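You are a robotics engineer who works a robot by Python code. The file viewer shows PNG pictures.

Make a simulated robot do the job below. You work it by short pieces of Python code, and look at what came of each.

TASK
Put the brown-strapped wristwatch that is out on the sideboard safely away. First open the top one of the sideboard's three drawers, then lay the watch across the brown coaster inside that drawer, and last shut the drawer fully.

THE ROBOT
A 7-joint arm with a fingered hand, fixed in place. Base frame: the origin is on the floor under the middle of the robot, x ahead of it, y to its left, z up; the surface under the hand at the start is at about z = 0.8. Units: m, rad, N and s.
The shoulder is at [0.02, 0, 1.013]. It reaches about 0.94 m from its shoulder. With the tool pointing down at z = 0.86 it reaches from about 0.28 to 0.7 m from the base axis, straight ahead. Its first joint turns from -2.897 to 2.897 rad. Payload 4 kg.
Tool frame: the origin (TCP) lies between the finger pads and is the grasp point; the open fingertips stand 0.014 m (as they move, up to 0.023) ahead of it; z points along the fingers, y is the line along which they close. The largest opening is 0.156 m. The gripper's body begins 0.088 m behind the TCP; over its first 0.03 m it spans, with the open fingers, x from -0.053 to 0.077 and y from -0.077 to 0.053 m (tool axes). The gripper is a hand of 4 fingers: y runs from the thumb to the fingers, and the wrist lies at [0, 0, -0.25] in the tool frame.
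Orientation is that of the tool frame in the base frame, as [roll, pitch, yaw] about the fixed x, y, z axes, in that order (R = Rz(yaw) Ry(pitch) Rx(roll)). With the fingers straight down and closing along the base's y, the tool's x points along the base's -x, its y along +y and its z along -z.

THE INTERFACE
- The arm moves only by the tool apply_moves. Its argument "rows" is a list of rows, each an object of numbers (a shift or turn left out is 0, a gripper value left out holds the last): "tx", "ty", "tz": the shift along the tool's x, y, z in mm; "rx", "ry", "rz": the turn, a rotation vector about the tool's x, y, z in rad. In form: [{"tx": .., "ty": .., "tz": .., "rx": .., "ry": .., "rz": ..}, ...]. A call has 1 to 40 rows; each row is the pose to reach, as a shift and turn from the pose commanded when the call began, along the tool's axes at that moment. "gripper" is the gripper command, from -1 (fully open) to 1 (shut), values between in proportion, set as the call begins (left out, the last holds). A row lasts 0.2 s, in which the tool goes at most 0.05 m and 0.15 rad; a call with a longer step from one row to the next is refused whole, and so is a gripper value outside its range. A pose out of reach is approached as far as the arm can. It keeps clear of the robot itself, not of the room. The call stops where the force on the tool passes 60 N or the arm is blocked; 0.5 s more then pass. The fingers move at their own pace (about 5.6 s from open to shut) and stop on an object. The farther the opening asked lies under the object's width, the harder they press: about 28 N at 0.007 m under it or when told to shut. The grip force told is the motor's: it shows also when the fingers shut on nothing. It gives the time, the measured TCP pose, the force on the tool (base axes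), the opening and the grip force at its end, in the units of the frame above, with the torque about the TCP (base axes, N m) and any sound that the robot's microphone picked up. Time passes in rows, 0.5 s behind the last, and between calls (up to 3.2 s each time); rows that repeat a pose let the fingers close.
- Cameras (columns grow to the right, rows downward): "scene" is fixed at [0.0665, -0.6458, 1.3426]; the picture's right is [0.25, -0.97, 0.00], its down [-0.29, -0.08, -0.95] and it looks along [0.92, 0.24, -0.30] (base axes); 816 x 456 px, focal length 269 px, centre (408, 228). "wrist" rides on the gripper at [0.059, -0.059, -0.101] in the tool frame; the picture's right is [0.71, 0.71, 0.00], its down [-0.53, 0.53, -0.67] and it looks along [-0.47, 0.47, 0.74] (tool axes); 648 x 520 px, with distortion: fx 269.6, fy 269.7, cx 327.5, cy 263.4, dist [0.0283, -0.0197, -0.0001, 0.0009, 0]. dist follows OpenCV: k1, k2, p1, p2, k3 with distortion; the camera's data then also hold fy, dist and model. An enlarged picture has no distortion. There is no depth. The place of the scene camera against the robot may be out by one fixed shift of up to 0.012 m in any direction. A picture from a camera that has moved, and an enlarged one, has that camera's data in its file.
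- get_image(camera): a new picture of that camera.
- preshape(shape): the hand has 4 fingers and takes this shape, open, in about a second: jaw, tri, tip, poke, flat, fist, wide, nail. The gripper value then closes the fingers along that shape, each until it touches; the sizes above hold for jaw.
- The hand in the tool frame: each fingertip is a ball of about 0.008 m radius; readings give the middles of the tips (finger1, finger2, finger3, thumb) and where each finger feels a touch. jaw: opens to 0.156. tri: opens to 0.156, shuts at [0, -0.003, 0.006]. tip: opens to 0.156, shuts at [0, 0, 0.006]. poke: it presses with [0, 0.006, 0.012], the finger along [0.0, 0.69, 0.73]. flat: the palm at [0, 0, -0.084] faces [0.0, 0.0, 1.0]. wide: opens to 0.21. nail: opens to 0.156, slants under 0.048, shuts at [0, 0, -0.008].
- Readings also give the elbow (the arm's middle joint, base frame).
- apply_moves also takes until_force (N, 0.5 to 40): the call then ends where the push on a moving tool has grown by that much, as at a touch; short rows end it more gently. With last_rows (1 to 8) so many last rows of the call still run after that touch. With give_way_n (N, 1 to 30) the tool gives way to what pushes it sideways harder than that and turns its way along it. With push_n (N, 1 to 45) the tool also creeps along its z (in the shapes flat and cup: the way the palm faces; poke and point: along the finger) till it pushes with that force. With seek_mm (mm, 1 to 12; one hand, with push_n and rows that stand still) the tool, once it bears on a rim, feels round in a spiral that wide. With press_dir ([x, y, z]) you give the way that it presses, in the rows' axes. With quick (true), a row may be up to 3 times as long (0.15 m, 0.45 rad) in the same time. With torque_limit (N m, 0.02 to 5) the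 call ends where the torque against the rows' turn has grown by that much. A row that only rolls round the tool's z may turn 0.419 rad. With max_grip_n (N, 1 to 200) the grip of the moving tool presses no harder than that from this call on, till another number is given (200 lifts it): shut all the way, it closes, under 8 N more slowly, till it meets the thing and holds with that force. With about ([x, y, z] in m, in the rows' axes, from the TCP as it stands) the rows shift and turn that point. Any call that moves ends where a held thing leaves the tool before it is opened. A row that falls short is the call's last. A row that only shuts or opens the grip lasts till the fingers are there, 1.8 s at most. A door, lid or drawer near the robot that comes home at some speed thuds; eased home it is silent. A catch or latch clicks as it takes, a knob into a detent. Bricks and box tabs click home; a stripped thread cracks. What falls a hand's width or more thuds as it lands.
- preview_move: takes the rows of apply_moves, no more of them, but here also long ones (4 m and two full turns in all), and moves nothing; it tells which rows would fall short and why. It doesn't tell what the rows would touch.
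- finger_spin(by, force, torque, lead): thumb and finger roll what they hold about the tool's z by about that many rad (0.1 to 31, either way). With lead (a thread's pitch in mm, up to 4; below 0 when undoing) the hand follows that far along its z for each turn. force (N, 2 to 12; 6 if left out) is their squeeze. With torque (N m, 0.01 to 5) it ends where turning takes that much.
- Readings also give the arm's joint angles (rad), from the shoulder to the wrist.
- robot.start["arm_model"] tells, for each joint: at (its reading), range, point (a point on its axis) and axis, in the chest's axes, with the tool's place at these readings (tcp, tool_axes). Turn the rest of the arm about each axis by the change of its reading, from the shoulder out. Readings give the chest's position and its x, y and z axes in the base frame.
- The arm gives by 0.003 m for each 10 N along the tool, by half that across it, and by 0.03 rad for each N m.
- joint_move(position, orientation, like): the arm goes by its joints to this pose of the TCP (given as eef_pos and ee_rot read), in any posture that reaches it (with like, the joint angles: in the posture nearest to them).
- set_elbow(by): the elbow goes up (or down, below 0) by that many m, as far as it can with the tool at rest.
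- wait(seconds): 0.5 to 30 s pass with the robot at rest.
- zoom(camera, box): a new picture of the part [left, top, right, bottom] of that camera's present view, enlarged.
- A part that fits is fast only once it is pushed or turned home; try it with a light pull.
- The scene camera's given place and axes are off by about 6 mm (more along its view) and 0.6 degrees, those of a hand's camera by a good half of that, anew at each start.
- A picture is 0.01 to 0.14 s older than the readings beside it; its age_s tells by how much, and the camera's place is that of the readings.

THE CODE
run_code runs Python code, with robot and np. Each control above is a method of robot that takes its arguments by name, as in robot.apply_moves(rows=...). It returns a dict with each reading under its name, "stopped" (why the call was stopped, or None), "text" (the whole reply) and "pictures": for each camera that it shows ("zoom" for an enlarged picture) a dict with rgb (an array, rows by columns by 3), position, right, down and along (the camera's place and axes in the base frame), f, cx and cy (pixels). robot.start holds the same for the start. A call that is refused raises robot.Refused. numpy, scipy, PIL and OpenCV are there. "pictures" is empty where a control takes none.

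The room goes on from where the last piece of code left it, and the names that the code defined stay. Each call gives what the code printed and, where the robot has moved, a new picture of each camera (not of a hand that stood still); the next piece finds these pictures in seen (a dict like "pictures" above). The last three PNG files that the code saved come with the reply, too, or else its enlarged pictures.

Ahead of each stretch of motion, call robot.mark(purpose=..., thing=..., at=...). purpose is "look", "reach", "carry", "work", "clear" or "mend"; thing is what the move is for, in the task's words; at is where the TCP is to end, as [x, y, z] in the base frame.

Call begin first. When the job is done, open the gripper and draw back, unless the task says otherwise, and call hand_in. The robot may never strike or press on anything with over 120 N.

Request:
begin()

```text
The code runs in /workdir/runs/start0.
clock: 0.0
eef_pos: [0.4448, 0.1912, 1.0859]
ee_rot: [3.14, 0.001, 3.141]
wrist_force: [-0.7, -0.9, -0.2]
moment: [0.01, -0.01, -0.03]
gripper_width: 0.1559
gripper_force: 0.0
shape: jaw
fingertips: [[0.0866, -0.0003, 0.0064], [0.0004, 0.0863, 0.0061], [-0.086, -0.0002, 0.0052], [-0.0006, -0.0856, 0.0057]]
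joint angles: [1.71, -0.745, 1.482, 1.456, -2.389, -1.716, 1.443]
elbow: [0.0878, 0.2128, 1.2578]
chest position: [-0.0005, -0.0011, 1.013]
chest axes: [[1.0, 0.0, 0.0], [0.0, 1.0, 0.0], [0.0, 0.0, 1.0]]
at 0 s; pictures: scene, wrist
```

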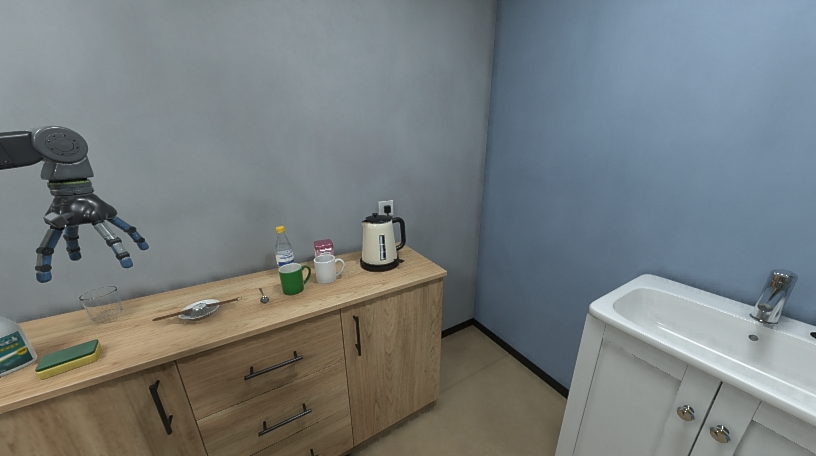

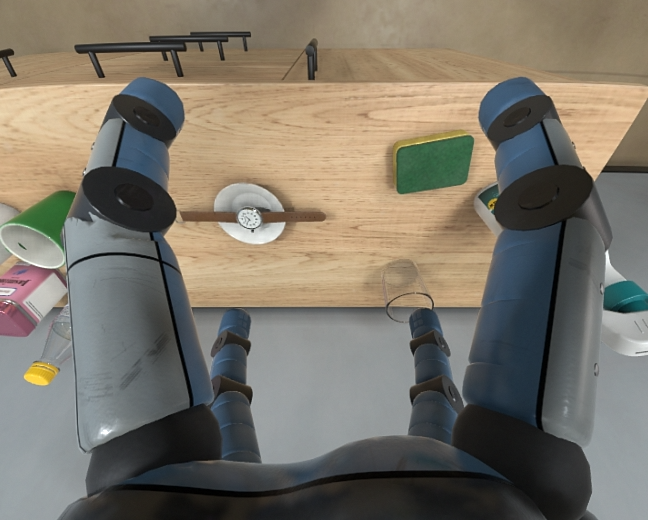

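```python
import numpy as np, cv2
from PIL import Image
s=robot.start
print(s.keys())
for k,v in s.items():
    if k!='pictures': print(k, v)
for c,p in s['pictures'].items():
    print(c,{k:v for k,v in p.items() if k!='rgb'})
z1=robot.zoom(camera='scene',box=[130,270,270,350])['pictures']['zoom']
z2=robot.zoom(camera='scene',box=[160,290,400,456])['pictures']['zoom']
z3=robot.zoom(camera='wrist',box=[165,150,345,280])['pictures']['zoom']
for z in (z1,z2,z3): print({k:v for k,v in z.items() if k!='rgb'}, z['rgb'].shape)
```

```text
dict_keys(['stopped', 'text', 'clock', 'eef_pos', 'ee_rot', 'wrist_force', 'moment', 'gripper_width', 'gripper_force', 'shape', 'fingertips', 'joint angles', 'elbow', 'chest position', 'chest axes', 'pictures', 'arm_model'])
stopped None
text clock: 0.0
eef_pos: [0.4448, 0.1912, 1.0859]
ee_rot: [3.14, 0.001, 3.141]
wrist_force: [-0.7, -0.9, -0.2]
moment: [0.01, -0.01, -0.03]
gripper_width: 0.1559
gripper_force: 0.0
shape: jaw
fingertips: [[0.0866, -0.0003, 0.0064], [0.0004, 0.0863, 0.0061], [-0.086, -0.0002, 0.0052], [-0.0006, -0.0856, 0.0057]]
joint angles: [1.71, -0.745, 1.482, 1.456, -2.389, -1.716, 1.443]
elbow: [0.0878, 0.2128, 1.2578]
chest position: [-0.0005, -0.0011, 1.013]
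chest axes: [[1.0, 0.0, 0.0], [0.0, 1.0, 0.0], [0.0, 0.0, 1.0]]
clock 0.0
eef_pos [0.4448, 0.1912, 1.0859]
ee_rot [3.14, 0.001, 3.141]
wrist_force [-0.7, -0.9, -0.2]
moment [0.01, -0.01, -0.03]
gripper_width 0.1559
gripper_force 0.0
shape jaw
fingertips [[0.0866, -0.0003, 0.0064], [0.0004, 0.0863, 0.0061], [-0.086, -0.0002, 0.0052], [-0.0006, -0.0856, 0.0057]]
joint angles [1.71, -0.745, 1.482, 1.456, -2.389, -1.716, 1.443]
elbow [0.0878, 0.2128, 1.2578]
chest position [-0.0005, -0.0011, 1.013]
chest axes [[1.0, 0.0, 0.0], [0.0, 1.0, 0.0], [0.0, 0.0, 1.0]]
arm_model {'at': [1.7113, -0.74508, 1.48091, 1.45491, -2.39023, -1.71583, 1.44269], 'range': [[-2.86234, 2.86234], [-1.46608, 2.05949], [-2.56563, 2.56563], [0.03491, 2.56563], [-2.86234, 2.86234], [-2.00713, 0.95993], [-3.00197, 3.00197]], 'point': [[0.02, 0.0, -0.1647], [0.02, 0.0, 0.0], [0.0293, 0.0656, 0.0718], [0.0873, 0.211, 0.2416], [0.201, 0.2221, 0.2855], [0.4442, 0.191, 0.3216], [0.4442, 0.191, 0.2516]], 'axis': [[0.0, 0.0, -1.0], [0.9902, -0.14, 0.0], [0.0949, 0.6714, 0.735], [0.1913, 0.7123, -0.6753], [0.9814, -0.1257, 0.1454], [-0.127, -0.9919, -0.0001], [0.0009, 0.0, -1.0]], 'slides': [False, False, False, False, False, False, False], 'tcp': [0.4444, 0.191, 0.0712], 'tool_axes': [[-1.0, -0.0008, -0.0009], [-0.0008, 1.0, 0.0], [0.0009, 0.0, -1.0]]}
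scene {'position': array([ 0.0665, -0.6458,  1.3426]), 'right': array([ 0.2497, -0.9683,  0.    ]), 'down': array([-0.2934, -0.0756, -0.953 ]), 'along': array([ 0.9228,  0.2379, -0.303 ]), 'f': 268.6, 'cx': 408.0, 'cy': 228.0, 'age_s': 0.093}
wrist {'position': array([0.386 , 0.1329, 1.1849]), 'right': array([-7.087e-01,  7.055e-01, -6.000e-04]), 'down': array([0.5242, 0.5272, 0.6688]), 'along': array([ 0.4721,  0.4737, -0.7434]), 'f': 269.6, 'cx': 327.5, 'cy': 263.4, 'fy': 269.7, 'dist': array([ 0.0283, -0.0197, -0.0001,  0.0009,  0.    ]), 'model': 'radial', 'age_s': 0.051}
{'position': array([ 0.0665, -0.6458,  1.3426]), 'right': array([ 0.2497, -0.9683,  0.    ]), 'down': array([-0.2934, -0.0756, -0.953 ]), 'along': array([ 0.9228,  0.2379, -0.303 ]), 'f': 1530.9, 'cx': 1593.6, 'cy': -239.4, 'age_s': 0.093} (456, 816, 3)
{'position': array([ 0.0665, -0.6458,  1.3426]), 'right': array([ 0.2497, -0.9683,  0.    ]), 'down': array([-0.2934, -0.0756, -0.953 ]), 'along': array([ 0.9228,  0.2379, -0.303 ]), 'f': 737.8, 'cx': 759.6, 'cy': -170.3, 'age_s': 0.093} (456, 816, 3)
{'position': array([0.386 , 0.1329, 1.1849]), 'right': array([-7.087e-01,  7.055e-01, -6.000e-04]), 'down': array([0.5242, 0.5272, 0.6688]), 'along': array([ 0.4721,  0.4737, -0.7434]), 'f': 975.8, 'cx': 584.7, 'cy': 434.0, 'age_s': 0.051} (520, 648, 3)
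at 0 s; pictures: 002_zoom.png, 003_zoom.png, 004_zoom.png
```

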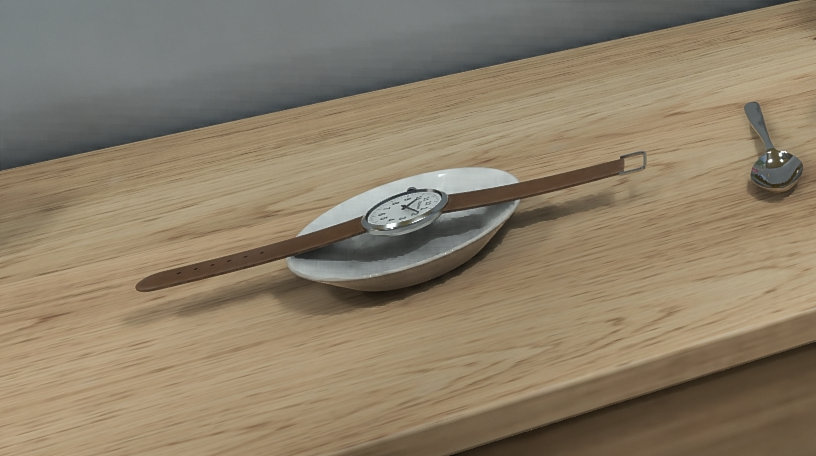

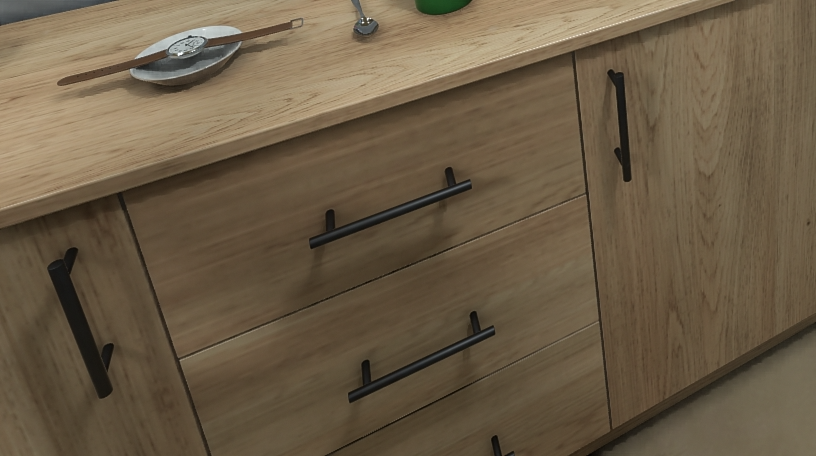

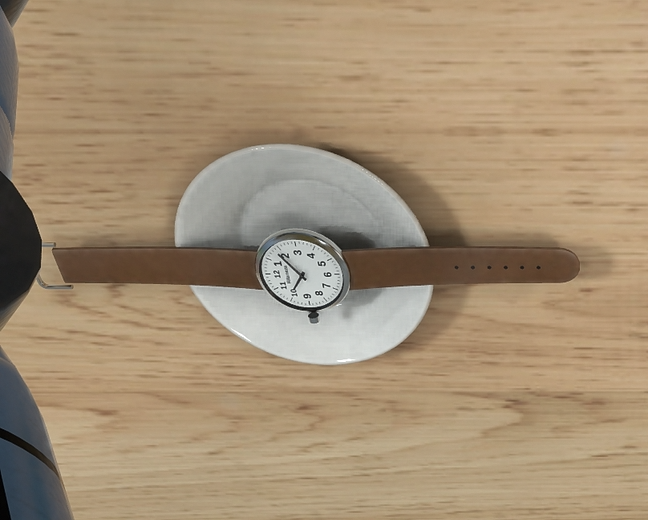

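```python
z4=robot.zoom(camera='wrist',box=[60,0,270,110])['pictures']['zoom']
z5=robot.zoom(camera='scene',box=[225,335,325,395])['pictures']['zoom']
z6=robot.zoom(camera='wrist',box=[240,10,380,110])['pictures']['zoom']
def ray(p,u,v):
    if 'dist' in p and p.get('dist') is not None:
        K=np.array([[p['f'],0,p['cx']],[0,p['fy'],p['cy']],[0,0,1]])
        x,y=cv2.undistortPoints(np.array([[[u,v]]],float),K,np.array(p['dist'])).ravel()
    else:
        x,y=(u-p['cx'])/p['f'],(v-p['cy'])/p['f']
    d=np.array(p['along'])+x*np.array(p['right'])+y*np.array(p['down'])
    return np.array(p['position']),d/np.linalg.norm(d)
def tri(*rs):
    A=np.zeros((3,3));b=np.zeros(3)
    for o,d in rs:
        M=np.eye(3)-np.outer(d,d);A+=M;b+=M@o
    X=np.linalg.solve(A,b)
    return X,[np.linalg.norm(np.cross(X-o,d)) for o,d in rs]
def onz(r,z):
    o,d=r; return o+d*(z-o[2])/d[2]
def proj(p,X):
    d=np.array(X)-p['position']; c=np.array([d@p['right'],d@p['down'],d@p['along']])
    if 'dist' in p:
        K=np.array([[p['f'],0,p['cx']],[0,p['fy'],p['cy']],[0,0,1]])
        return cv2.projectPoints(c[None],np.zeros(3),np.zeros(3),K,np.array(p['dist']))[0].ravel()
    return np.array([p['cx']+p['f']*c[0]/c[2],p['cy']+p['f']*c[1]/c[2]])
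np.set_printoptions(precision=4,suppress=True)
print('dial',tri(ray(z1,404,208),ray(z3,302,274)))
print('tip',tri(ray(z1,137,288),ray(z3,580,265)))
print('strap buckle end',tri(ray(z1,621,166),ray(z3,60,266)))
```

```text
dial (array([0.6337, 0.2092, 0.8289]), [np.float64(0.0006466558440234113), np.float64(0.0006466558440235506)])
tip (array([0.5505, 0.2943, 0.8188]), [np.float64(0.0005626586043238729), np.float64(0.0005626586043239531)])
strap buckle end (array([0.709 , 0.1343, 0.8223]), [np.float64(0.00045288746687330674), np.float64(0.0004528874668731687)])
at 0 s; pictures: 005_zoom.png, 006_zoom.png, 007_zoom.png
```

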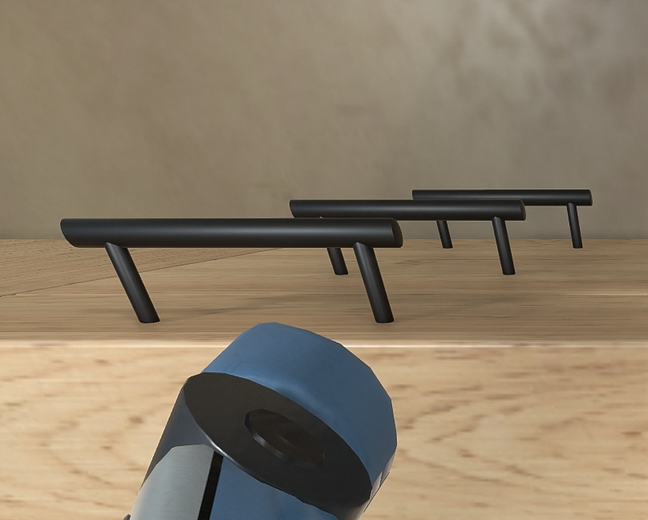

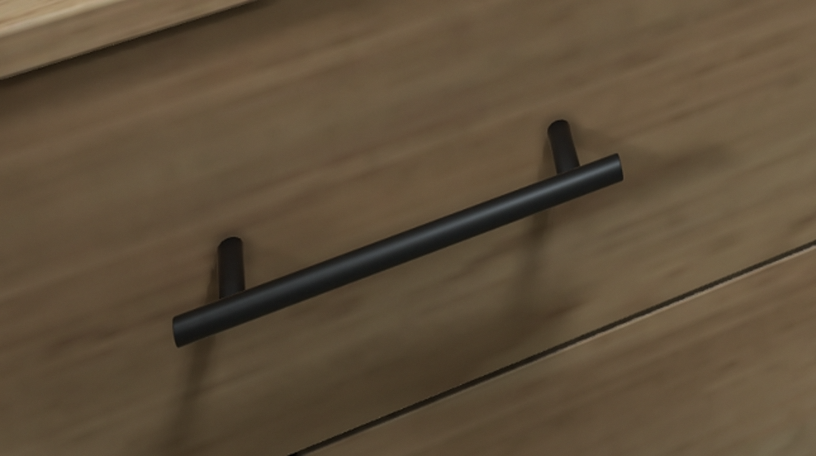

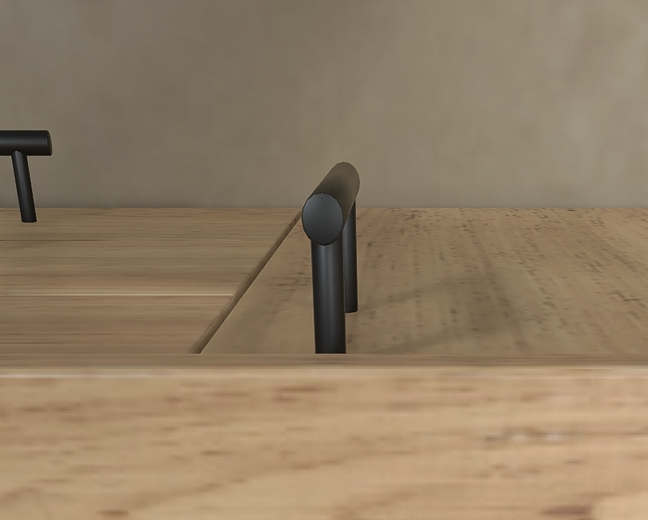

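```python
A=tri(ray(z5,176,332),ray(z4,397,233));B=tri(ray(z5,620,167),ray(z4,67,233))
PA=tri(ray(z5,230,243),ray(z4,384,320));PB=tri(ray(z5,558,126),ray(z4,149,320))
print(A,B,PA,PB,sep='\n')
print('len',np.linalg.norm(A[0]-B[0]), np.degrees(np.arctan2(*(A[0]-B[0])[[1,0]])))
A2=tri(ray(z2,350,398),ray(z4,522,210));B2=tri(ray(z2,494,330),ray(z4,292,210))
print(A2,B2)
S0=s['pictures']['scene'];W0=s['pictures']['wrist']
for z in (0.80,0.805,0.81):
    e=[onz(ray(z4,5,346),z),onz(ray(z4,640,346),z),onz(ray(z6,640,373),z)]
    print(z,e,np.degrees(np.arctan2(*(e[2]-e[0])[[1,0]])))
    e=[onz(ray(z2,0,210),z),onz(ray(z2,600,32),z)]
    print(z,e,np.degrees(np.arctan2(*(e[0]-e[1])[[1,0]])))
n=np.array([1,1,0])/2**.5; t=np.array([-1,1,0])/2**.5
def L(X): return np.array([X@n,X@t,X[2]])
for k,X in dict(A=A,B=B,PA=PA,PB=PB,A2=A2,B2=B2).items(): print(k,L(X[0]))
for z in (0.80,0.805,0.81):
    print(z,[L(x) for x in [onz(ray(z4,5,346),z),onz(ray(z4,640,346),z),onz(ray(z6,640,373),z),onz(ray(z2,0,210),z),onz(ray(z2,600,32),z)]])
print(L(np.array([0.6337, 0.2092, 0.8289])))
```

```text
(array([0.5647, 0.0005, 0.6529]), [np.float64(0.0007830447562291348), np.float64(0.0007830447562289819)])
(array([ 0.6856, -0.1202,  0.6538]), [np.float64(0.00036186963636650687), np.float64(0.00036186963636662873)])
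(array([0.6055, 0.013 , 0.6548]), [np.float64(0.0012775242342108867), np.float64(0.0012775242342109299)])
(array([ 0.6979, -0.0786,  0.6543]), [np.float64(0.0016268214578228884), np.float64(0.0016268214578230404)])
len 0.1708449208765182 135.05212388951773
(array([ 0.5674, -0.0004,  0.4096]), [np.float64(0.0012450098235370656), np.float64(0.0012450098235371675)]) (array([ 0.6878, -0.1208,  0.4115]), [np.float64(0.0004927924365684613), np.float64(0.0004927924365683177)])
0.8 [array([ 0.6621, -0.0586,  0.8   ]), array([0.479 , 0.1237, 0.8   ]), array([0.3843, 0.217 , 0.8   ])] 135.2255242468711
0.8 [array([0.418 , 0.1712, 0.8   ]), array([ 0.8245, -0.2356,  0.8   ])] 134.98364256652795
0.805 [array([ 0.6585, -0.0561,  0.805 ]), array([0.4778, 0.1238, 0.805 ]), array([0.3844, 0.2159, 0.805 ])] 135.2255242468711
0.805 [array([0.4148, 0.1636, 0.805 ]), array([ 0.8175, -0.2394,  0.805 ])] 134.98364256652792
0.81 [array([ 0.655 , -0.0536,  0.81  ]), array([0.4766, 0.1239, 0.81  ]), array([0.3844, 0.2148, 0.81  ])] 135.2255242468711
0.81 [array([0.4115, 0.1561, 0.81  ]), array([ 0.8105, -0.2431,  0.81  ])] 134.98364256652795
A [ 0.3996 -0.3989  0.6529]
B [ 0.3998 -0.5698  0.6538]
PA [ 0.4373 -0.4189  0.6548]
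PB [ 0.4379 -0.5491  0.6543]
A2 [ 0.4009 -0.4014  0.4096]
B2 [ 0.4009 -0.5718  0.4115]
0.8 [array([ 0.4268, -0.5096,  0.8   ]), array([ 0.4261, -0.2513,  0.8   ]), array([ 0.4252, -0.1183,  0.8   ]), array([ 0.4166, -0.1745,  0.8   ]), array([ 0.4164, -0.7496,  0.8   ])]
0.805 [array([ 0.426 , -0.5053,  0.805 ]), array([ 0.4254, -0.2503,  0.805 ]), array([ 0.4245, -0.1191,  0.805 ]), array([ 0.409 , -0.1776,  0.805 ]), array([ 0.4088, -0.7473,  0.805 ])]
0.81 [array([ 0.4252, -0.5011,  0.81  ]), array([ 0.4246, -0.2494,  0.81  ]), array([ 0.4237, -0.1199,  0.81  ]), array([ 0.4014, -0.1806,  0.81  ]), array([ 0.4012, -0.7451,  0.81  ])]
[ 0.596  -0.3002  0.8289]
at 0 s; pictures: none, as the robot has not moved
```

```python
from scipy.spatial.transform import Rotation as Rot, Slerp
from scipy.optimize import least_squares
am=s['arm_model']; q0=np.array(am['at']); rng=np.array(am['range']); chest=np.array([0,0,1.013])
up=np.array([0,0,1.])
def Wd(a,b,c): return a*n+b*t+c*up
def fk(q,full=False):
    R=np.eye(3);p=np.zeros(3);pts=[]
    for i in range(7):
        a=np.array(am['axis'][i]);a=a/np.linalg.norm(a);c=np.array(am['point'][i])
        pts.append(R@c+p+chest)
        Ri=Rot.from_rotvec(a*(q[i]-q0[i])).as_matrix()
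        p=R@(c-Ri@c)+p;R=R@Ri
    P=R@np.array(am['tcp'])+p+chest;Rt=R@np.array(am['tool_axes']).T
    return (P,Rt,pts) if full else (P,Rt)
def ik(P,R,qs,w=0.01):
    def f(q):
        p,r=fk(q); return np.r_[(p-P)*3,Rot.from_matrix(r@R.T).as_rotvec(),w*(q-qs)]
    r=least_squares(f,np.clip(qs,rng[:,0]+.051,rng[:,1]-.051),bounds=(rng[:,0]+.05,rng[:,1]-.05))
    p,rr=fk(r.x)
    return r.x,np.linalg.norm(p-P),Rot.from_matrix(rr@R.T).magnitude()
def onn(r,d):
    o,v=r; return o+v*(d-o@n)/(v@n)
print('face corners',[L(onn(ray(z2,*uv),0.438)) for uv in [(120,196),(178,359),(574,54),(587,194)]])
print('back edge',L(onz(ray(W0,330,307),0.8)))
R0=Rot.from_euler('xyz',[np.pi,0,np.pi]).as_matrix()
def Rg(pitch,roll=0,yaw=0):
    # pitch 0: straight down; 90: along +n
    return Rot.from_rotvec(up*np.radians(yaw)).as_matrix()@Rot.from_rotvec(-t*np.radians(pitch)).as_matrix()@R0@Rot.from_rotvec([0,0,np.radians(roll)]).as_matrix()
print(Rg(90)[:,2])
Ps=np.array(s['eef_pos'])
for pitch in (45,60,75,90):
  for roll in (0,90,-90,180):
    q=q0.copy()
    for u in np.linspace(0,1,8)[1:]:
        q,e,er=ik(Ps+(Wd(0.33,-0.484,0.70)-Ps)*u,Rg(pitch*u,roll*u),q)
    out=[]
    for d in (0.405,0.27,0.13):
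        q,e,er=ik(Wd(d,-0.484,0.654),Rg(pitch,roll),q); out.append(f"{np.round(q,2)} {e:.3f}/{er:.2f}")
    print(pitch,roll,*out,sep=' | ')
```

```text
face corners [array([ 0.438 , -0.2499,  0.7613]), array([ 0.438 , -0.2536,  0.5338]), array([ 0.438 , -0.719 ,  0.7646]), array([ 0.438 , -0.7198,  0.5339])]
back edge [ 0.8448 -0.1725  0.8   ]
[ 0.7071  0.7071 -0.    ]
45 | 0 | [ 2.81 -1.42  2.21  1.56 -1.01 -1.33  0.12] 0.004/0.01 | [ 2.81 -1.42  2.09  1.86 -1.   -1.52 -0.08] 0.032/0.07 | [ 2.81 -1.42  1.99  2.1  -1.05 -1.61 -0.23] 0.085/0.19
45 | 90 | [ 2.81 -1.42  2.21  1.56 -1.01 -1.33  1.69] 0.004/0.01 | [ 2.81 -1.42  2.09  1.86 -1.   -1.52  1.5 ] 0.032/0.07 | [ 2.81 -1.42  1.99  2.1  -1.05 -1.61  1.34] 0.085/0.19
45 | -90 | [ 2.81 -1.42  2.21  1.56 -1.01 -1.33 -1.45] 0.004/0.01 | [ 2.81 -1.42  2.09  1.86 -1.   -1.52 -1.65] 0.032/0.07 | [ 2.81 -1.42  1.99  2.1  -1.05 -1.61 -1.8 ] 0.085/0.19
45 | 180 | [ 2.81 -1.29  2.36  1.76 -0.94 -1.23  2.95] 0.033/0.14 | [ 2.81 -1.42  2.13  1.91 -0.96 -1.53  2.95] 0.036/0.10 | [ 2.81 -1.42  1.99  2.1  -1.05 -1.61  2.92] 0.085/0.19
60 | 0 | [ 2.81 -1.42  2.27  1.68 -0.79 -1.48 -0.03] 0.029/0.07 | [ 2.81 -1.42  2.15  1.94 -0.83 -1.67 -0.15] 0.063/0.14 | [ 2.81 -1.42  2.04  2.16 -0.9  -1.76 -0.25] 0.119/0.27
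60 | 90 | [ 2.81 -1.42  2.27  1.68 -0.79 -1.48  1.54] 0.029/0.06 | [ 2.81 -1.42  2.15  1.94 -0.83 -1.67  1.42] 0.063/0.14 | [ 2.81 -1.42  2.04  2.16 -0.9  -1.76  1.32] 0.119/0.27
60 | -90 | [ 2.81 -1.42  2.27  1.68 -0.79 -1.48 -1.61] 0.029/0.07 | [ 2.81 -1.42  2.15  1.94 -0.83 -1.67 -1.72] 0.063/0.14 | [ 2.81 -1.42  2.04  2.16 -0.9  -1.76 -1.82] 0.119/0.27
60 | 180 | [ 2.81 -1.42  2.32  1.73 -0.73 -1.48  2.95] 0.035/0.11 | [ 2.81 -1.42  2.16  1.96 -0.82 -1.67  2.95] 0.063/0.14 | [ 2.81 -1.42  2.04  2.16 -0.9  -1.76  2.89] 0.119/0.27
75 | 0 | [ 2.81 -1.42  2.34  1.75 -0.62 -1.62 -0.12] 0.059/0.13 | [ 2.81 -1.42  2.22  2.   -0.67 -1.81 -0.18] 0.096/0.21 | [ 2.81 -1.42  2.1   2.2  -0.75 -1.9  -0.24] 0.154/0.34
75 | 90 | [ 2.81 -1.42  2.34  1.75 -0.62 -1.62  1.45] 0.059/0.13 | [ 2.81 -1.42  2.22  2.   -0.67 -1.81  1.39] 0.096/0.21 | [ 2.81 -1.42  2.1   2.2  -0.75 -1.9   1.33] 0.154/0.34
75 | -90 | [ 2.81 -1.42  2.34  1.75 -0.62 -1.62 -1.69] 0.059/0.13 | [ 2.81 -1.42  2.22  2.   -0.67 -1.81 -1.75] 0.096/0.21 | [ 2.81 -1.42  2.1   2.2  -0.75 -1.9  -1.81] 0.154/0.34
75 | 180 | [ 2.81 -1.42  2.36  1.77 -0.6  -1.62  2.95] 0.060/0.14 | [ 2.81 -1.42  2.22  2.   -0.66 -1.81  2.95] 0.096/0.21 | [ 2.81 -1.42  2.1   2.2  -0.75 -1.9   2.9 ] 0.154/0.34
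90 | 0 | [ 2.81 -1.42  2.41  1.79 -0.46 -1.76 -0.16] 0.091/0.21 | [ 2.81 -1.42  2.29  2.03 -0.5  -1.94 -0.17] 0.130/0.28 | [ 2.81 -1.42  2.19  2.19 -0.56 -1.96 -0.18] 0.179/0.45
90 | 90 | [ 2.81 -1.42  2.41  1.79 -0.46 -1.76  1.41] 0.091/0.21 | [ 2.81 -1.42  2.29  2.03 -0.5  -1.94  1.4 ] 0.130/0.28 | [ 2.81 -1.42  2.19  2.19 -0.56 -1.96  1.39] 0.179/0.45
90 | -90 | [ 2.81 -1.42  2.41  1.79 -0.46 -1.76 -1.73] 0.091/0.21 | [ 2.81 -1.42  2.29  2.03 -0.5  -1.94 -1.74] 0.130/0.28 | [ 2.81 -1.42  2.19  2.19 -0.56 -1.96 -1.75] 0.179/0.45
90 | 180 | [ 2.81 -1.42  2.42  1.8  -0.46 -1.76  2.95] 0.092/0.21 | [ 2.81 -1.42  2.3   2.03 -0.5  -1.94  2.95] 0.130/0.28 | [ 2.81 -1.42  2.19  2.19 -0.56 -1.96  2.95] 0.179/0.45
at 0 s; pictures: none, as the robot has not moved
```

```python
import time
AX=np.array([np.array(a)/np.linalg.norm(a) for a in am['axis']]);PT=np.array(am['point']);TC=np.array(am['tcp']);TA=np.array(am['tool_axes']).T
KK=[np.array([[0,-a[2],a[1]],[a[2],0,-a[0]],[-a[1],a[0],0]]) for a in AX];KK2=[k@k for k in KK]
def fkj(q):
    R=np.eye(3);p=np.zeros(3);pts=np.zeros((7,3));ax=np.zeros((7,3))
    for i in range(7):
        c=PT[i];pts[i]=R@c+p+chest;ax[i]=R@AX[i];d=q[i]-q0[i]
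        Ri=np.eye(3)+np.sin(d)*KK[i]+(1-np.cos(d))*KK2[i]
        p=R@(c-Ri@c)+p;R=R@Ri
    P=R@TC+p+chest
    return P,R@TA,pts,np.vstack([np.cross(ax,P-pts).T,ax.T])
def marg(q): return np.minimum(q-rng[:,0],rng[:,1]-q)
def ik2(P,R,qs,it=60,cent=0.0):
    q=np.array(qs,float)
    for k in range(it):
        p,r,_,J=fkj(q);e=np.r_[P-p,Rot.from_matrix(R@r.T).as_rotvec()]
        Ji=J.T@np.linalg.inv(J@J.T+1e-4*np.eye(6));dq=Ji@e
        if cent and k<it-8:
            g=np.exp(-(q-rng[:,0])/.25)-np.exp(-(rng[:,1]-q)/.25)
            dq+=cent*(np.eye(7)-np.linalg.pinv(J)@J)@g
        m=np.abs(dq).max()
        if m>.3:dq*=.3/m
        q=np.clip(q+dq,rng[:,0],rng[:,1])
        if m<1e-5:break
    p,r,_,J=fkj(q)
    return q,np.linalg.norm(P-p)+0.3*Rot.from_matrix(R@r.T).magnitude()
rs=np.random.default_rng(0)
def allik(P,R,N=30):
    out=[]
    for k in range(N):
        q,e=ik2(P,R,rs.uniform(rng[:,0],rng[:,1]),100,0.4)
        if e<1e-3 and all(np.abs(q-o).max()>.5 for o in out): out.append(q)
    return sorted(out,key=lambda q:-marg(q).min())
t0=time.time()
for pitch in (45,60,75,90):
    for d in (0.405,0.13):
        print(pitch,d)
        for q in allik(Wd(d,-0.484,0.654),Rg(pitch,0),20)[:4]: print('   ',np.round(q,2),round(marg(q).min(),2),'elbow',np.round(L(fkj(q)[2][3]),2))
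print(time.time()-t0)
```

```text
45 0.405
    [ 0.46  1.09  0.13  1.54 -1.82 -0.63 -0.01] 0.96 elbow [ 0.12 -0.3   1.13]
    [ 0.99  1.38  0.87  1.54 -0.21  0.32 -2.15] 0.64 elbow [-0.02 -0.34  1.05]
    [ 1.13  1.59  1.12  1.54  2.19 -0.45  1.51] 0.47 elbow [-0.06 -0.33  0.99]
    [-2.16 -1.37 -2.29  1.54 -0.14  0.31 -2.2 ] 0.1 elbow [-0.02 -0.34  1.06]
45 0.13
    [ 0.85  1.02 -0.07  1.72 -1.98 -0.95 -0.3 ] 0.85 elbow [-0.01 -0.31  1.15]
    [ 0.4   1.17 -0.62  1.72 -1.56 -1.33 -0.38] 0.67 elbow [ 0.11 -0.31  1.11]
    [ 1.8   1.62  1.14  1.72  2.31 -0.76  1.  ] 0.44 elbow [-0.24 -0.21  0.98]
    [ 1.67  1.39  0.93  1.72 -0.37  0.63 -2.44] 0.33 elbow [-0.22 -0.24  1.05]
60 0.405
    [ 0.22  1.23 -0.27  1.52 -1.29 -1.13 -0.25] 0.83 elbow [ 0.18 -0.29  1.09]
    [ 0.73  1.25  0.38  1.52 -1.81 -0.7  -0.27] 0.8 elbow [ 0.05 -0.33  1.08]
    [ 1.15  1.59  0.97  1.52  0.13  0.36 -2.69] 0.31 elbow [-0.07 -0.33  0.99]
    [ 1.27  1.84  1.22  1.52  2.4  -0.44  1.07] 0.22 elbow [-0.1  -0.31  0.92]
60 0.13
    [ 0.97  1.17 -0.04  1.6  -1.93 -1.18 -0.4 ] 0.82 elbow [-0.04 -0.32  1.11]
    [ 1.88  1.81  1.18  1.6   2.49 -0.87  0.72] 0.25 elbow [-0.25 -0.19  0.92]
    [ 1.79  1.63  1.01  1.6  -0.3   0.79 -2.65] 0.17 elbow [-0.24 -0.22  0.97]
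    [-2.66 -1.33  2.52  1.6  -1.44 -1.61 -0.45] 0.05 elbow [ 0.09 -0.33  1.06]
75 0.405
    [ 0.53  1.36  0.07  1.41 -1.44 -1.17 -0.42] 0.7 elbow [ 0.1  -0.33  1.04]
    [0.97 1.53 0.64 1.41 1.1  0.75 2.81] 0.19 elbow [-0.03 -0.34  1.  ]
    [ 1.3   1.95  1.18  1.41 -0.14  0.52 -2.74] 0.1 elbow [-0.1  -0.29  0.88]
75 0.13
    [ 1.13  1.35  0.1   1.44 -2.   -1.35 -0.42] 0.66 elbow [-0.09 -0.32  1.05]
    [ 1.9   1.99  1.2   1.44  2.66 -1.04  0.49] 0.07 elbow [-0.23 -0.17  0.87]
90 0.405
    [ 0.71  1.58  0.28  1.23 -1.59 -1.28 -0.46] 0.48 elbow [ 0.05 -0.34  0.97]
    [1.07 1.8  0.8  1.23 0.89 0.92 2.82] 0.04 elbow [-0.05 -0.32  0.91]
90 0.13
    [ 1.22  1.57  0.21  1.23 -2.05 -1.53 -0.39] 0.47 elbow [-0.12 -0.31  0.98]
3.5834314823150635
at 0 s; pictures: none, as the robot has not moved
```

```python
def pose_of(r): return np.array(r['eef_pos']),Rot.from_euler('xyz',r['ee_rot']).as_matrix()
def rows_of(P0,R0_,poses):
    out=[]
    for P,R in poses:
        d=R0_.T@(P-P0)*1000;rv=Rot.from_matrix(R0_.T@R).as_rotvec()
        out.append(dict(tx=float(d[0]),ty=float(d[1]),tz=float(d[2]),rx=float(rv[0]),ry=float(rv[1]),rz=float(rv[2])))
    return out
def bez(cp,u):
    cp=[np.array(c,float) for c in cp]
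    while len(cp)>1: cp=[a*(1-u)+b*u for a,b in zip(cp,cp[1:])]
    return cp[0]
Pc,Rc=pose_of(s)
poses=[(bez([Ps,Wd(0.2,-0.484,1.0),Wd(0.2,-0.484,0.70),Wd(0.39,-0.484,0.657)],u),Rg(75*min(1,u*1.2))) for u in np.linspace(0,1,25)[1:]]
print(robot.preview_move(rows=rows_of(Pc,Rc,poses))['text'])
for name,P,R in [('watch',Wd(0.596,-0.3,0.835),Rg(0)),('watch up',Wd(0.596,-0.3,0.90),Rg(0)),('over drawer',Wd(0.33,-0.484,0.88),Rg(0)),('in drawer',Wd(0.33,-0.484,0.58),Rg(0)),('pre',Wd(0.30,-0.484,0.681),Rg(75))]:
    print(name)
    for q in allik(P,R,20)[:4]: print('   ',np.round(q,2),round(marg(q).min(),2),'elbow',np.round(L(fkj(q)[2][3]),2))
qpre,e=ik2(Wd(0.30,-0.484,0.681),Rg(75),[0.8,1.35,0.25,1.45,-1.7,-1.1,-0.42]);print(qpre,e)
for u in np.linspace(0,1,11):
    P,R,pts,_=fkj(q0+(qpre-q0)*u);print(round(u,1),L(P),L(R[:,2]),'wrist',L(pts[5]))
```

```text
would fall short: row 16, 17, 18, 19, 20, 21, 22, 23, 24 (row 16: joint 1, 2, 6 at its end (1 is at the shoulder); short by 0.022 m and 0.07 rad; another posture of the arm reaches the last pose)
fingertips at the last pose, as now bent (base frame): [[0.568, -0.031, 0.596], [0.59, -0.009, 0.713], [0.676, -0.095, 0.713], [0.654, -0.117, 0.596]]
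watch
    [ 0.09  1.2   1.06  0.91  2.18 -1.43  2.25] 0.58 elbow [ 0.24 -0.23  1.11]
    [-0.76  1.21 -1.09  0.91 -2.15 -1.44  1.54] 0.56 elbow [ 0.32 -0.06  1.11]
watch up
    [ 0.06  1.13  1.08  0.82  2.22 -1.55  2.21] 0.46 elbow [ 0.24 -0.22  1.14]
    [-0.72  1.14 -1.11  0.82 -2.19 -1.56  1.58] 0.45 elbow [ 0.31 -0.07  1.13]
over drawer
    [ 0.9   1.01  1.23  1.39  2.19 -1.39  1.9 ] 0.62 elbow [ 0.02 -0.3   1.18]
    [-0.51  1.02 -1.24  1.39 -2.18 -1.39  0.84] 0.61 elbow [ 0.28 -0.12  1.17]
    [-2.24 -1.01 -1.91  1.39  2.2  -1.39  1.9 ] 0.46 elbow [ 0.02 -0.3   1.18]
in drawer
    [-0.3   1.39 -0.78  1.3  -2.05 -0.9   0.81] 0.67 elbow [ 0.29 -0.19  1.04]
    [ 0.69  1.4   0.79  1.3   2.03 -0.9   1.95] 0.66 elbow [ 0.07 -0.34  1.04]
    [ 0.24  1.19  0.06  1.3  -0.1   0.65 -1.7 ] 0.31 elbow [ 0.18 -0.28  1.1 ]
    [-2.49 -1.36 -2.42  1.3  -1.02  0.86 -1.23] 0.1 elbow [ 0.08 -0.33  1.05]
pre
    [ 0.82  1.26  0.16  1.57 -1.7  -1.18 -0.44] 0.8 elbow [ 0.01 -0.34  1.08]
    [ 1.57  1.86  1.13  1.57 -0.19  0.64 -2.71] 0.2 elbow [-0.18 -0.26  0.9 ]
    [1.21 1.42 0.62 1.57 0.94 0.84 2.86] 0.12 elbow [-0.1  -0.32  1.03]
    [-1.89 -1.45 -2.47  1.57 -2.27 -0.8  -0.25] 0.02 elbow [-0.11 -0.32  1.02]
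[ 0.8672  1.2701  0.2063  1.5661 -1.741  -1.1422 -0.4374] 2.8726706669608673e-10
0.0 [ 0.4493 -0.1792  1.0842] [ 0.0006 -0.0006 -1.    ] wrist [ 0.4492 -0.179   1.3346]
0.1 [ 0.4427 -0.1967  1.1606] [ 0.2833  0.0639 -0.9569] wrist [ 0.3718 -0.2127  1.4002]
0.2 [ 0.4219 -0.2311  1.2217] [ 0.5262  0.1372 -0.8392] wrist [ 0.2902 -0.2654  1.4319]
0.3 [ 0.3926 -0.282   1.2593] [ 0.7146  0.1977 -0.671 ] wrist [ 0.2137 -0.3315  1.4273]
0.4 [ 0.3617 -0.3456  1.2667] [ 0.8458  0.2279 -0.4824] wrist [ 0.1499 -0.4027  1.3875]
0.5 [ 0.3352 -0.4146  1.2395] [ 0.9267  0.2193 -0.3052] wrist [ 0.1032 -0.4696  1.3159]
0.6 [ 0.3174 -0.4789  1.1768] [ 0.9702  0.1746 -0.1678] wrist [ 0.0745 -0.5226  1.2188]
0.7 [ 0.3093 -0.527   1.0813] [ 0.99    0.1078 -0.0908] wrist [ 0.0613 -0.554   1.104 ]
0.8 [ 0.3081 -0.5483  0.9598] [ 0.9956  0.0407 -0.084 ] wrist [ 0.0588 -0.5585  0.9808]
0.9 [ 0.3078 -0.535   0.8223] [ 0.9895 -0.0021 -0.1447] wrist [ 0.06   -0.5345  0.8584]
1.0 [ 0.3   -0.484  0.681] [ 0.9659 -0.     -0.2588] wrist [ 0.0581 -0.484   0.7457]
at 0 s; pictures: scene, wrist
```

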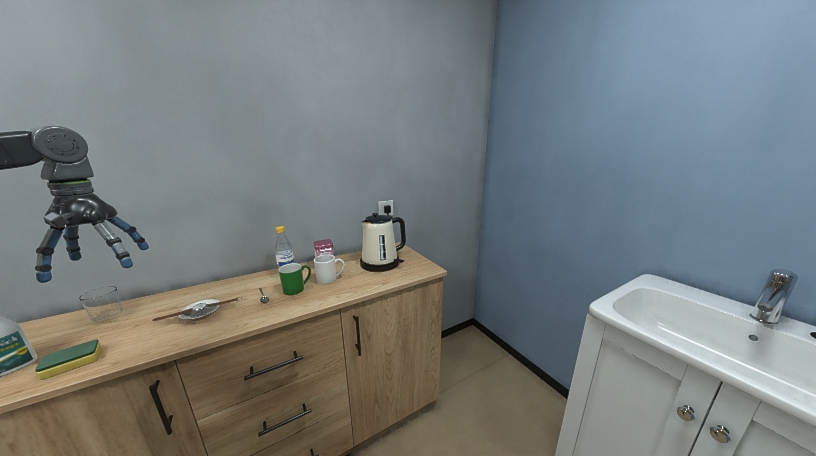

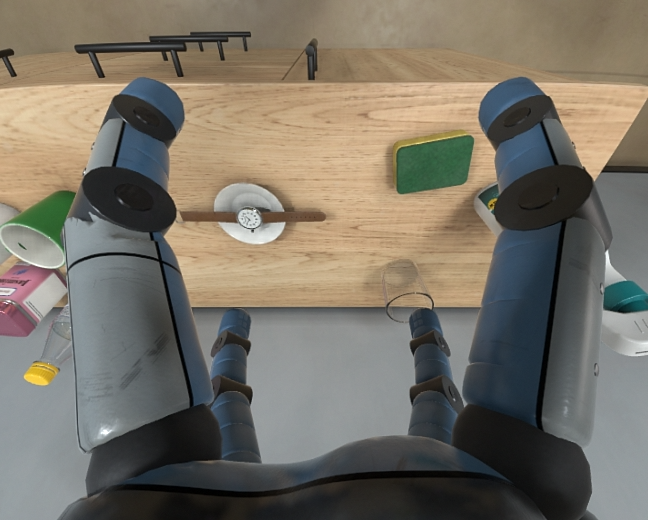

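```python
def jpath(qa,qb,N=21):
    Pp=np.array([fkj(qa+(qb-qa)*u)[0] for u in np.linspace(0,1,N)])
    d=Pp[-1]-Pp[0];uu=np.clip((Pp-Pp[0])@d/(d@d),0,1)
    dev=np.linalg.norm(Pp-Pp[0]-uu[:,None]*d,axis=1).max()
    return Pp,dev,np.linalg.norm(np.diff(Pp,axis=0),axis=1).sum()
res=[]
for (a,b,c,pitch) in [(0.30,-0.484,0.681,75),(0.30,-0.484,0.712,60),(0.28,-0.484,0.74,55),(0.28,-0.47,0.78,45),(0.28,-0.45,0.85,35),(0.30,-0.42,0.90,25),(0.32,-0.38,0.95,15)]:
    for j3 in (-1.2,-0.8,-0.4,0,0.4):
        q,e=ik2(Wd(a,b,c),Rg(pitch),[0.6+0.8*j3,1.2,j3,1.55,-1.7,-1.2,-0.2])
        if e>1e-3: continue
        Pp,dev,ln=jpath(q0,q)
        print((a,b,c,pitch),np.round(q,2),'m%.2f dev %.3f len %.2f tot %.2f zmax %.2f'%(marg(q).min(),dev,ln,ln+np.linalg.norm(Pp[-1]-Wd(0.3,-0.484,0.681)),Pp[:,2].max()),'n@z<0.92 %.2f'%max([p@n for p in Pp if p[2]<0.92]+[0]))
```

```text
(0.3, -0.484, 0.681, 75) [ 0.25  1.37 -0.53  1.57 -1.12 -1.68 -0.36] m0.32 dev 0.306 len 1.06 tot 1.06 zmax 1.31 n@z<0.92 0.34
(0.3, -0.484, 0.681, 75) [ 0.37  1.31 -0.38  1.57 -1.26 -1.57 -0.41] m0.44 dev 0.305 len 1.04 tot 1.04 zmax 1.30 n@z<0.92 0.34
(0.3, -0.484, 0.681, 75) [ 0.54  1.27 -0.17  1.57 -1.43 -1.42 -0.44] m0.59 dev 0.305 len 1.02 tot 1.02 zmax 1.29 n@z<0.92 0.33
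(0.3, -0.484, 0.681, 75) [ 0.73  1.25  0.04  1.57 -1.6  -1.26 -0.45] m0.75 dev 0.307 len 1.00 tot 1.00 zmax 1.28 n@z<0.92 0.32
(0.3, -0.484, 0.681, 75) [ 0.91  1.28  0.26  1.57 -1.79 -1.1  -0.43] m0.78 dev 0.311 len 0.98 tot 0.98 zmax 1.26 n@z<0.92 0.30
(0.3, -0.484, 0.712, 60) [ 0.06  1.2  -0.7   1.72 -1.2  -1.53 -0.24] m0.48 dev 0.272 len 0.97 tot 1.00 zmax 1.29 n@z<0.92 0.35
(0.3, -0.484, 0.712, 60) [ 0.19  1.11 -0.53  1.72 -1.32 -1.4  -0.28] m0.61 dev 0.271 len 0.95 tot 0.99 zmax 1.29 n@z<0.92 0.35
(0.3, -0.484, 0.712, 60) [ 0.38  1.04 -0.3   1.72 -1.47 -1.24 -0.31] m0.77 dev 0.272 len 0.93 tot 0.97 zmax 1.27 n@z<0.92 0.35
(0.3, -0.484, 0.712, 60) [ 0.61  1.01 -0.04  1.72 -1.64 -1.06 -0.31] m0.84 dev 0.274 len 0.91 tot 0.94 zmax 1.26 n@z<0.92 0.34
(0.3, -0.484, 0.712, 60) [ 0.83  1.02  0.22  1.72 -1.83 -0.89 -0.28] m0.84 dev 0.277 len 0.89 tot 0.92 zmax 1.24 n@z<0.92 0.32
(0.28, -0.484, 0.74, 55) [ 0.01  1.12 -0.8   1.79 -1.28 -1.51 -0.19] m0.49 dev 0.261 len 0.92 tot 0.98 zmax 1.28 n@z<0.92 0.33
(0.28, -0.484, 0.74, 55) [ 0.14  1.02 -0.62  1.79 -1.4  -1.38 -0.22] m0.63 dev 0.259 len 0.90 tot 0.97 zmax 1.28 n@z<0.92 0.33
(0.28, -0.484, 0.74, 55) [ 0.34  0.93 -0.38  1.79 -1.55 -1.21 -0.23] m0.78 dev 0.258 len 0.88 tot 0.95 zmax 1.27 n@z<0.92 0.33
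(0.28, -0.484, 0.74, 55) [ 0.58  0.89 -0.1   1.79 -1.72 -1.03 -0.22] m0.78 dev 0.259 len 0.86 tot 0.92 zmax 1.25 n@z<0.92 0.31
(0.28, -0.484, 0.74, 55) [ 0.82  0.89  0.19  1.79 -1.9  -0.87 -0.17] m0.78 dev 0.259 len 0.84 tot 0.90 zmax 1.23 n@z<0.92 0.30
(0.28, -0.47, 0.78, 45) [-0.19  1.01 -0.98  1.88 -1.4  -1.43 -0.05] m0.57 dev 0.238 len 0.84 tot 0.95 zmax 1.27 n@z<0.92 0.33
(0.28, -0.47, 0.78, 45) [-0.05  0.88 -0.78  1.88 -1.53 -1.28 -0.07] m0.68 dev 0.235 len 0.83 tot 0.93 zmax 1.27 n@z<0.92 0.34
(0.28, -0.47, 0.78, 45) [ 0.17  0.76 -0.5   1.88 -1.68 -1.09 -0.06] m0.68 dev 0.234 len 0.81 tot 0.91 zmax 1.25 n@z<0.92 0.32
(0.28, -0.47, 0.78, 45) [ 0.45  0.69 -0.17  1.88 -1.85 -0.92 -0.02] m0.68 dev 0.232 len 0.78 tot 0.88 zmax 1.24 n@z<0.92 0.32
(0.28, -0.47, 0.78, 45) [ 0.72  0.69  0.15  1.88 -2.03 -0.78  0.06] m0.68 dev 0.228 len 0.75 tot 0.85 zmax 1.22 n@z<0.92 0.31
(0.28, -0.45, 0.85, 35) [-0.44  0.89 -1.23  1.93 -1.61 -1.4   0.16] m0.61 dev 0.224 len 0.75 tot 0.92 zmax 1.27 n@z<0.92 0.32
(0.28, -0.45, 0.85, 35) [-0.31  0.7  -1.01  1.93 -1.77 -1.21  0.19] m0.63 dev 0.220 len 0.73 tot 0.91 zmax 1.26 n@z<0.92 0.31
(0.28, -0.45, 0.85, 35) [-0.05  0.53 -0.66  1.93 -1.96 -1.01  0.25] m0.63 dev 0.213 len 0.71 tot 0.88 zmax 1.25 n@z<0.92 0.30
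(0.28, -0.45, 0.85, 35) [ 0.29  0.45 -0.26  1.93 -2.14 -0.87  0.34] m0.63 dev 0.203 len 0.67 tot 0.84 zmax 1.22 n@z<0.92 0.30
(0.28, -0.45, 0.85, 35) [ 0.61  0.44  0.11  1.93 -2.32 -0.77  0.45] m0.55 dev 0.192 len 0.63 tot 0.80 zmax 1.20 n@z<0.92 0.29
(0.3, -0.42, 0.9, 25) [-0.7   0.86 -1.43  1.92 -1.8  -1.39  0.4 ] m0.62 dev 0.216 len 0.69 tot 0.92 zmax 1.26 n@z<0.92 0.32
(0.3, -0.42, 0.9, 25) [-0.6   0.61 -1.2   1.92 -2.02 -1.17  0.49] m0.65 dev 0.212 len 0.67 tot 0.90 zmax 1.26 n@z<0.92 0.31
(0.3, -0.42, 0.9, 25) [-0.31  0.39 -0.79  1.92 -2.28 -0.97  0.63] m0.58 dev 0.203 len 0.64 tot 0.86 zmax 1.25 n@z<0.92 0.30
(0.3, -0.42, 0.9, 25) [ 0.09  0.3  -0.31  1.92 -2.47 -0.87  0.76] m0.39 dev 0.187 len 0.59 tot 0.81 zmax 1.22 n@z<0.92 0.30
(0.3, -0.42, 0.9, 25) [ 0.45  0.29  0.1   1.92 -2.62 -0.81  0.87] m0.24 dev 0.170 len 0.54 tot 0.77 zmax 1.19 n@z<0.92 0.30
(0.32, -0.38, 0.95, 15) [-0.93  0.88 -1.62  1.86 -1.99 -1.46  0.64] m0.55 dev 0.216 len 0.67 tot 0.95 zmax 1.26 n@z<0.92 0.00
(0.32, -0.38, 0.95, 15) [-0.9   0.58 -1.4   1.86 -2.26 -1.23  0.79] m0.61 dev 0.210 len 0.62 tot 0.91 zmax 1.26 n@z<0.92 0.00
(0.32, -0.38, 0.95, 15) [-0.58  0.28 -0.89  1.86 -2.62 -1.03  1.03] m0.25 dev 0.200 len 0.58 tot 0.87 zmax 1.25 n@z<0.92 0.00
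(0.32, -0.38, 0.95, 15) [-0.09  0.2  -0.32  1.86 -2.8  -0.98  1.17] m0.06 dev 0.176 len 0.52 tot 0.81 zmax 1.22 n@z<0.92 0.00
at 0 s; pictures: none, as the robot has not moved
```

```python
def ikfix(P,R,qs,j3):
    def f(q):
        p,r,_,_=fkj(q);return np.r_[(p-P)*3,Rot.from_matrix(r@R.T).as_rotvec(),q[2]-j3]
    r=least_squares(f,qs);return r.x,np.linalg.norm(r.fun)
for (a,b,c,pitch) in [(0.30,-0.484,0.74,45),(0.28,-0.484,0.78,40),(0.28,-0.484,0.82,35),(0.28,-0.46,0.85,35),(0.29,-0.46,0.88,40)]:
    q=np.array([0.6,0.8,0.1,1.9,-2.1,-0.8,0.1])
    for j3 in (0,0.2,0.4,0.6,0.8):
        q,e=ikfix(Wd(a,b,c),Rg(pitch),q,j3)
        Pp,dev,ln=jpath(q0,q)
        print((a,b,c,pitch),np.round(q,2),'e%.3f m%.2f dev %.3f len %.2f tot %.2f zmax %.2f'%(e,marg(q).min(),dev,ln,ln+np.linalg.norm(Pp[-1]-Wd(0.3,-0.484,0.681)),Pp[:,2].max()),'n@z<0.92 %.2f'%max([p@n for p in Pp if p[2]<0.92]+[0]),'nmin %.2f'%(Pp@n).min())
```

```text
(0.3, -0.484, 0.74, 45) [ 0.56  0.81  0.    1.79 -1.89 -0.81 -0.02] e0.000 m0.78 dev 0.251 len 0.84 tot 0.90 zmax 1.24 n@z<0.92 0.34 nmin 0.30
(0.3, -0.484, 0.74, 45) [ 0.72  0.83  0.2   1.79 -2.04 -0.71  0.04] e0.000 m0.78 dev 0.251 len 0.82 tot 0.88 zmax 1.23 n@z<0.92 0.33 nmin 0.30
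(0.3, -0.484, 0.74, 45) [ 0.89  0.86  0.4   1.79 -2.22 -0.61  0.14] e0.000 m0.64 dev 0.249 len 0.80 tot 0.86 zmax 1.21 n@z<0.92 0.32 nmin 0.30
(0.3, -0.484, 0.74, 45) [ 1.05  0.93  0.6   1.79 -2.48 -0.52  0.31] e0.000 m0.38 dev 0.246 len 0.78 tot 0.84 zmax 1.20 n@z<0.92 0.31 nmin 0.30
(0.3, -0.484, 0.74, 45) [ 1.2   1.04  0.8   1.79 -2.87 -0.45  0.59] e0.000 m-0.01 dev 0.243 len 0.76 tot 0.82 zmax 1.18 n@z<0.92 0.30 nmin 0.29
(0.28, -0.484, 0.78, 40) [ 0.57  0.68 -0.    1.82 -2.07 -0.8   0.16] e0.000 m0.75 dev 0.234 len 0.77 tot 0.87 zmax 1.23 n@z<0.92 0.31 nmin 0.28
(0.28, -0.484, 0.78, 40) [ 0.73  0.69  0.2   1.82 -2.21 -0.72  0.24] e0.000 m0.65 dev 0.231 len 0.75 tot 0.85 zmax 1.22 n@z<0.92 0.31 nmin 0.28
(0.28, -0.484, 0.78, 40) [ 0.9   0.73  0.4   1.82 -2.38 -0.64  0.35] e0.000 m0.48 dev 0.227 len 0.73 tot 0.83 zmax 1.20 n@z<0.92 0.30 nmin 0.28
(0.28, -0.484, 0.78, 40) [ 1.05  0.79  0.6   1.82 -2.61 -0.57  0.5 ] e0.000 m0.25 dev 0.222 len 0.71 tot 0.81 zmax 1.19 n@z<0.92 0.29 nmin 0.28
(0.28, -0.484, 0.78, 40) [ 1.2   0.88  0.8   1.82 -2.93 -0.53  0.74] e0.000 m-0.07 dev 0.217 len 0.70 tot 0.80 zmax 1.17 n@z<0.92 0.28 nmin 0.28
(0.28, -0.484, 0.82, 35) [ 0.53  0.58 -0.    1.81 -2.26 -0.8   0.39] e0.000 m0.60 dev 0.220 len 0.71 tot 0.85 zmax 1.22 n@z<0.92 0.31 nmin 0.28
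(0.28, -0.484, 0.82, 35) [ 0.7   0.59  0.2   1.81 -2.39 -0.74  0.47] e0.000 m0.47 dev 0.214 len 0.69 tot 0.83 zmax 1.21 n@z<0.92 0.30 nmin 0.28
(0.28, -0.484, 0.82, 35) [ 0.86  0.62  0.4   1.81 -2.55 -0.69  0.57] e0.000 m0.32 dev 0.208 len 0.67 tot 0.81 zmax 1.20 n@z<0.92 0.30 nmin 0.28
(0.28, -0.484, 0.82, 35) [ 1.02  0.67  0.6   1.81 -2.74 -0.64  0.71] e0.000 m0.12 dev 0.202 len 0.65 tot 0.79 zmax 1.18 n@z<0.92 0.29 nmin 0.28
(0.28, -0.484, 0.82, 35) [ 1.16  0.75  0.8   1.81 -3.   -0.61  0.9 ] e0.000 m-0.13 dev 0.196 len 0.64 tot 0.78 zmax 1.17 n@z<0.92 0.28 nmin 0.28
(0.28, -0.46, 0.85, 35) [ 0.52  0.46  0.    1.9  -2.27 -0.81  0.43] e0.000 m0.59 dev 0.200 len 0.65 tot 0.82 zmax 1.21 n@z<0.92 0.29 nmin 0.28
(0.28, -0.46, 0.85, 35) [ 0.69  0.47  0.2   1.9  -2.38 -0.76  0.49] e0.000 m0.48 dev 0.194 len 0.63 tot 0.80 zmax 1.20 n@z<0.92 0.29 nmin 0.28
(0.28, -0.46, 0.85, 35) [ 0.86  0.5   0.4   1.9  -2.5  -0.71  0.58] e0.000 m0.36 dev 0.187 len 0.61 tot 0.78 zmax 1.18 n@z<0.92 0.29 nmin 0.28
(0.28, -0.46, 0.85, 35) [ 1.02  0.54  0.6   1.9  -2.66 -0.67  0.69] e0.000 m0.20 dev 0.180 len 0.59 tot 0.76 zmax 1.17 n@z<0.92 0.29 nmin 0.28
(0.28, -0.46, 0.85, 35) [ 1.18  0.61  0.8   1.9  -2.87 -0.63  0.85] e0.000 m-0.01 dev 0.173 len 0.57 tot 0.75 zmax 1.16 n@z<0.92 0.28 nmin 0.28
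(0.29, -0.46, 0.88, 40) [ 0.53  0.43 -0.    1.9  -2.2  -0.88  0.38] e0.000 m0.67 dev 0.196 len 0.62 tot 0.82 zmax 1.22 n@z<0.92 0.29 nmin 0.29
(0.29, -0.46, 0.88, 40) [ 0.7   0.44  0.2   1.9  -2.29 -0.82  0.44] e0.000 m0.58 dev 0.188 len 0.60 tot 0.80 zmax 1.20 n@z<0.92 0.29 nmin 0.29
(0.29, -0.46, 0.88, 40) [ 0.87  0.46  0.4   1.9  -2.39 -0.77  0.5 ] e0.000 m0.47 dev 0.180 len 0.58 tot 0.78 zmax 1.19 n@z<0.92 0.29 nmin 0.29
(0.29, -0.46, 0.88, 40) [ 1.04  0.5   0.6   1.9  -2.52 -0.72  0.59] e0.000 m0.34 dev 0.172 len 0.56 tot 0.76 zmax 1.17 n@z<0.92 0.30 nmin 0.29
(0.29, -0.46, 0.88, 40) [ 1.2   0.57  0.8   1.9  -2.69 -0.68  0.72] e0.000 m0.17 dev 0.164 len 0.54 tot 0.74 zmax 1.16 n@z<0.92 0.29 nmin 0.29
at 0 s; pictures: none, as the robot has not moved
```

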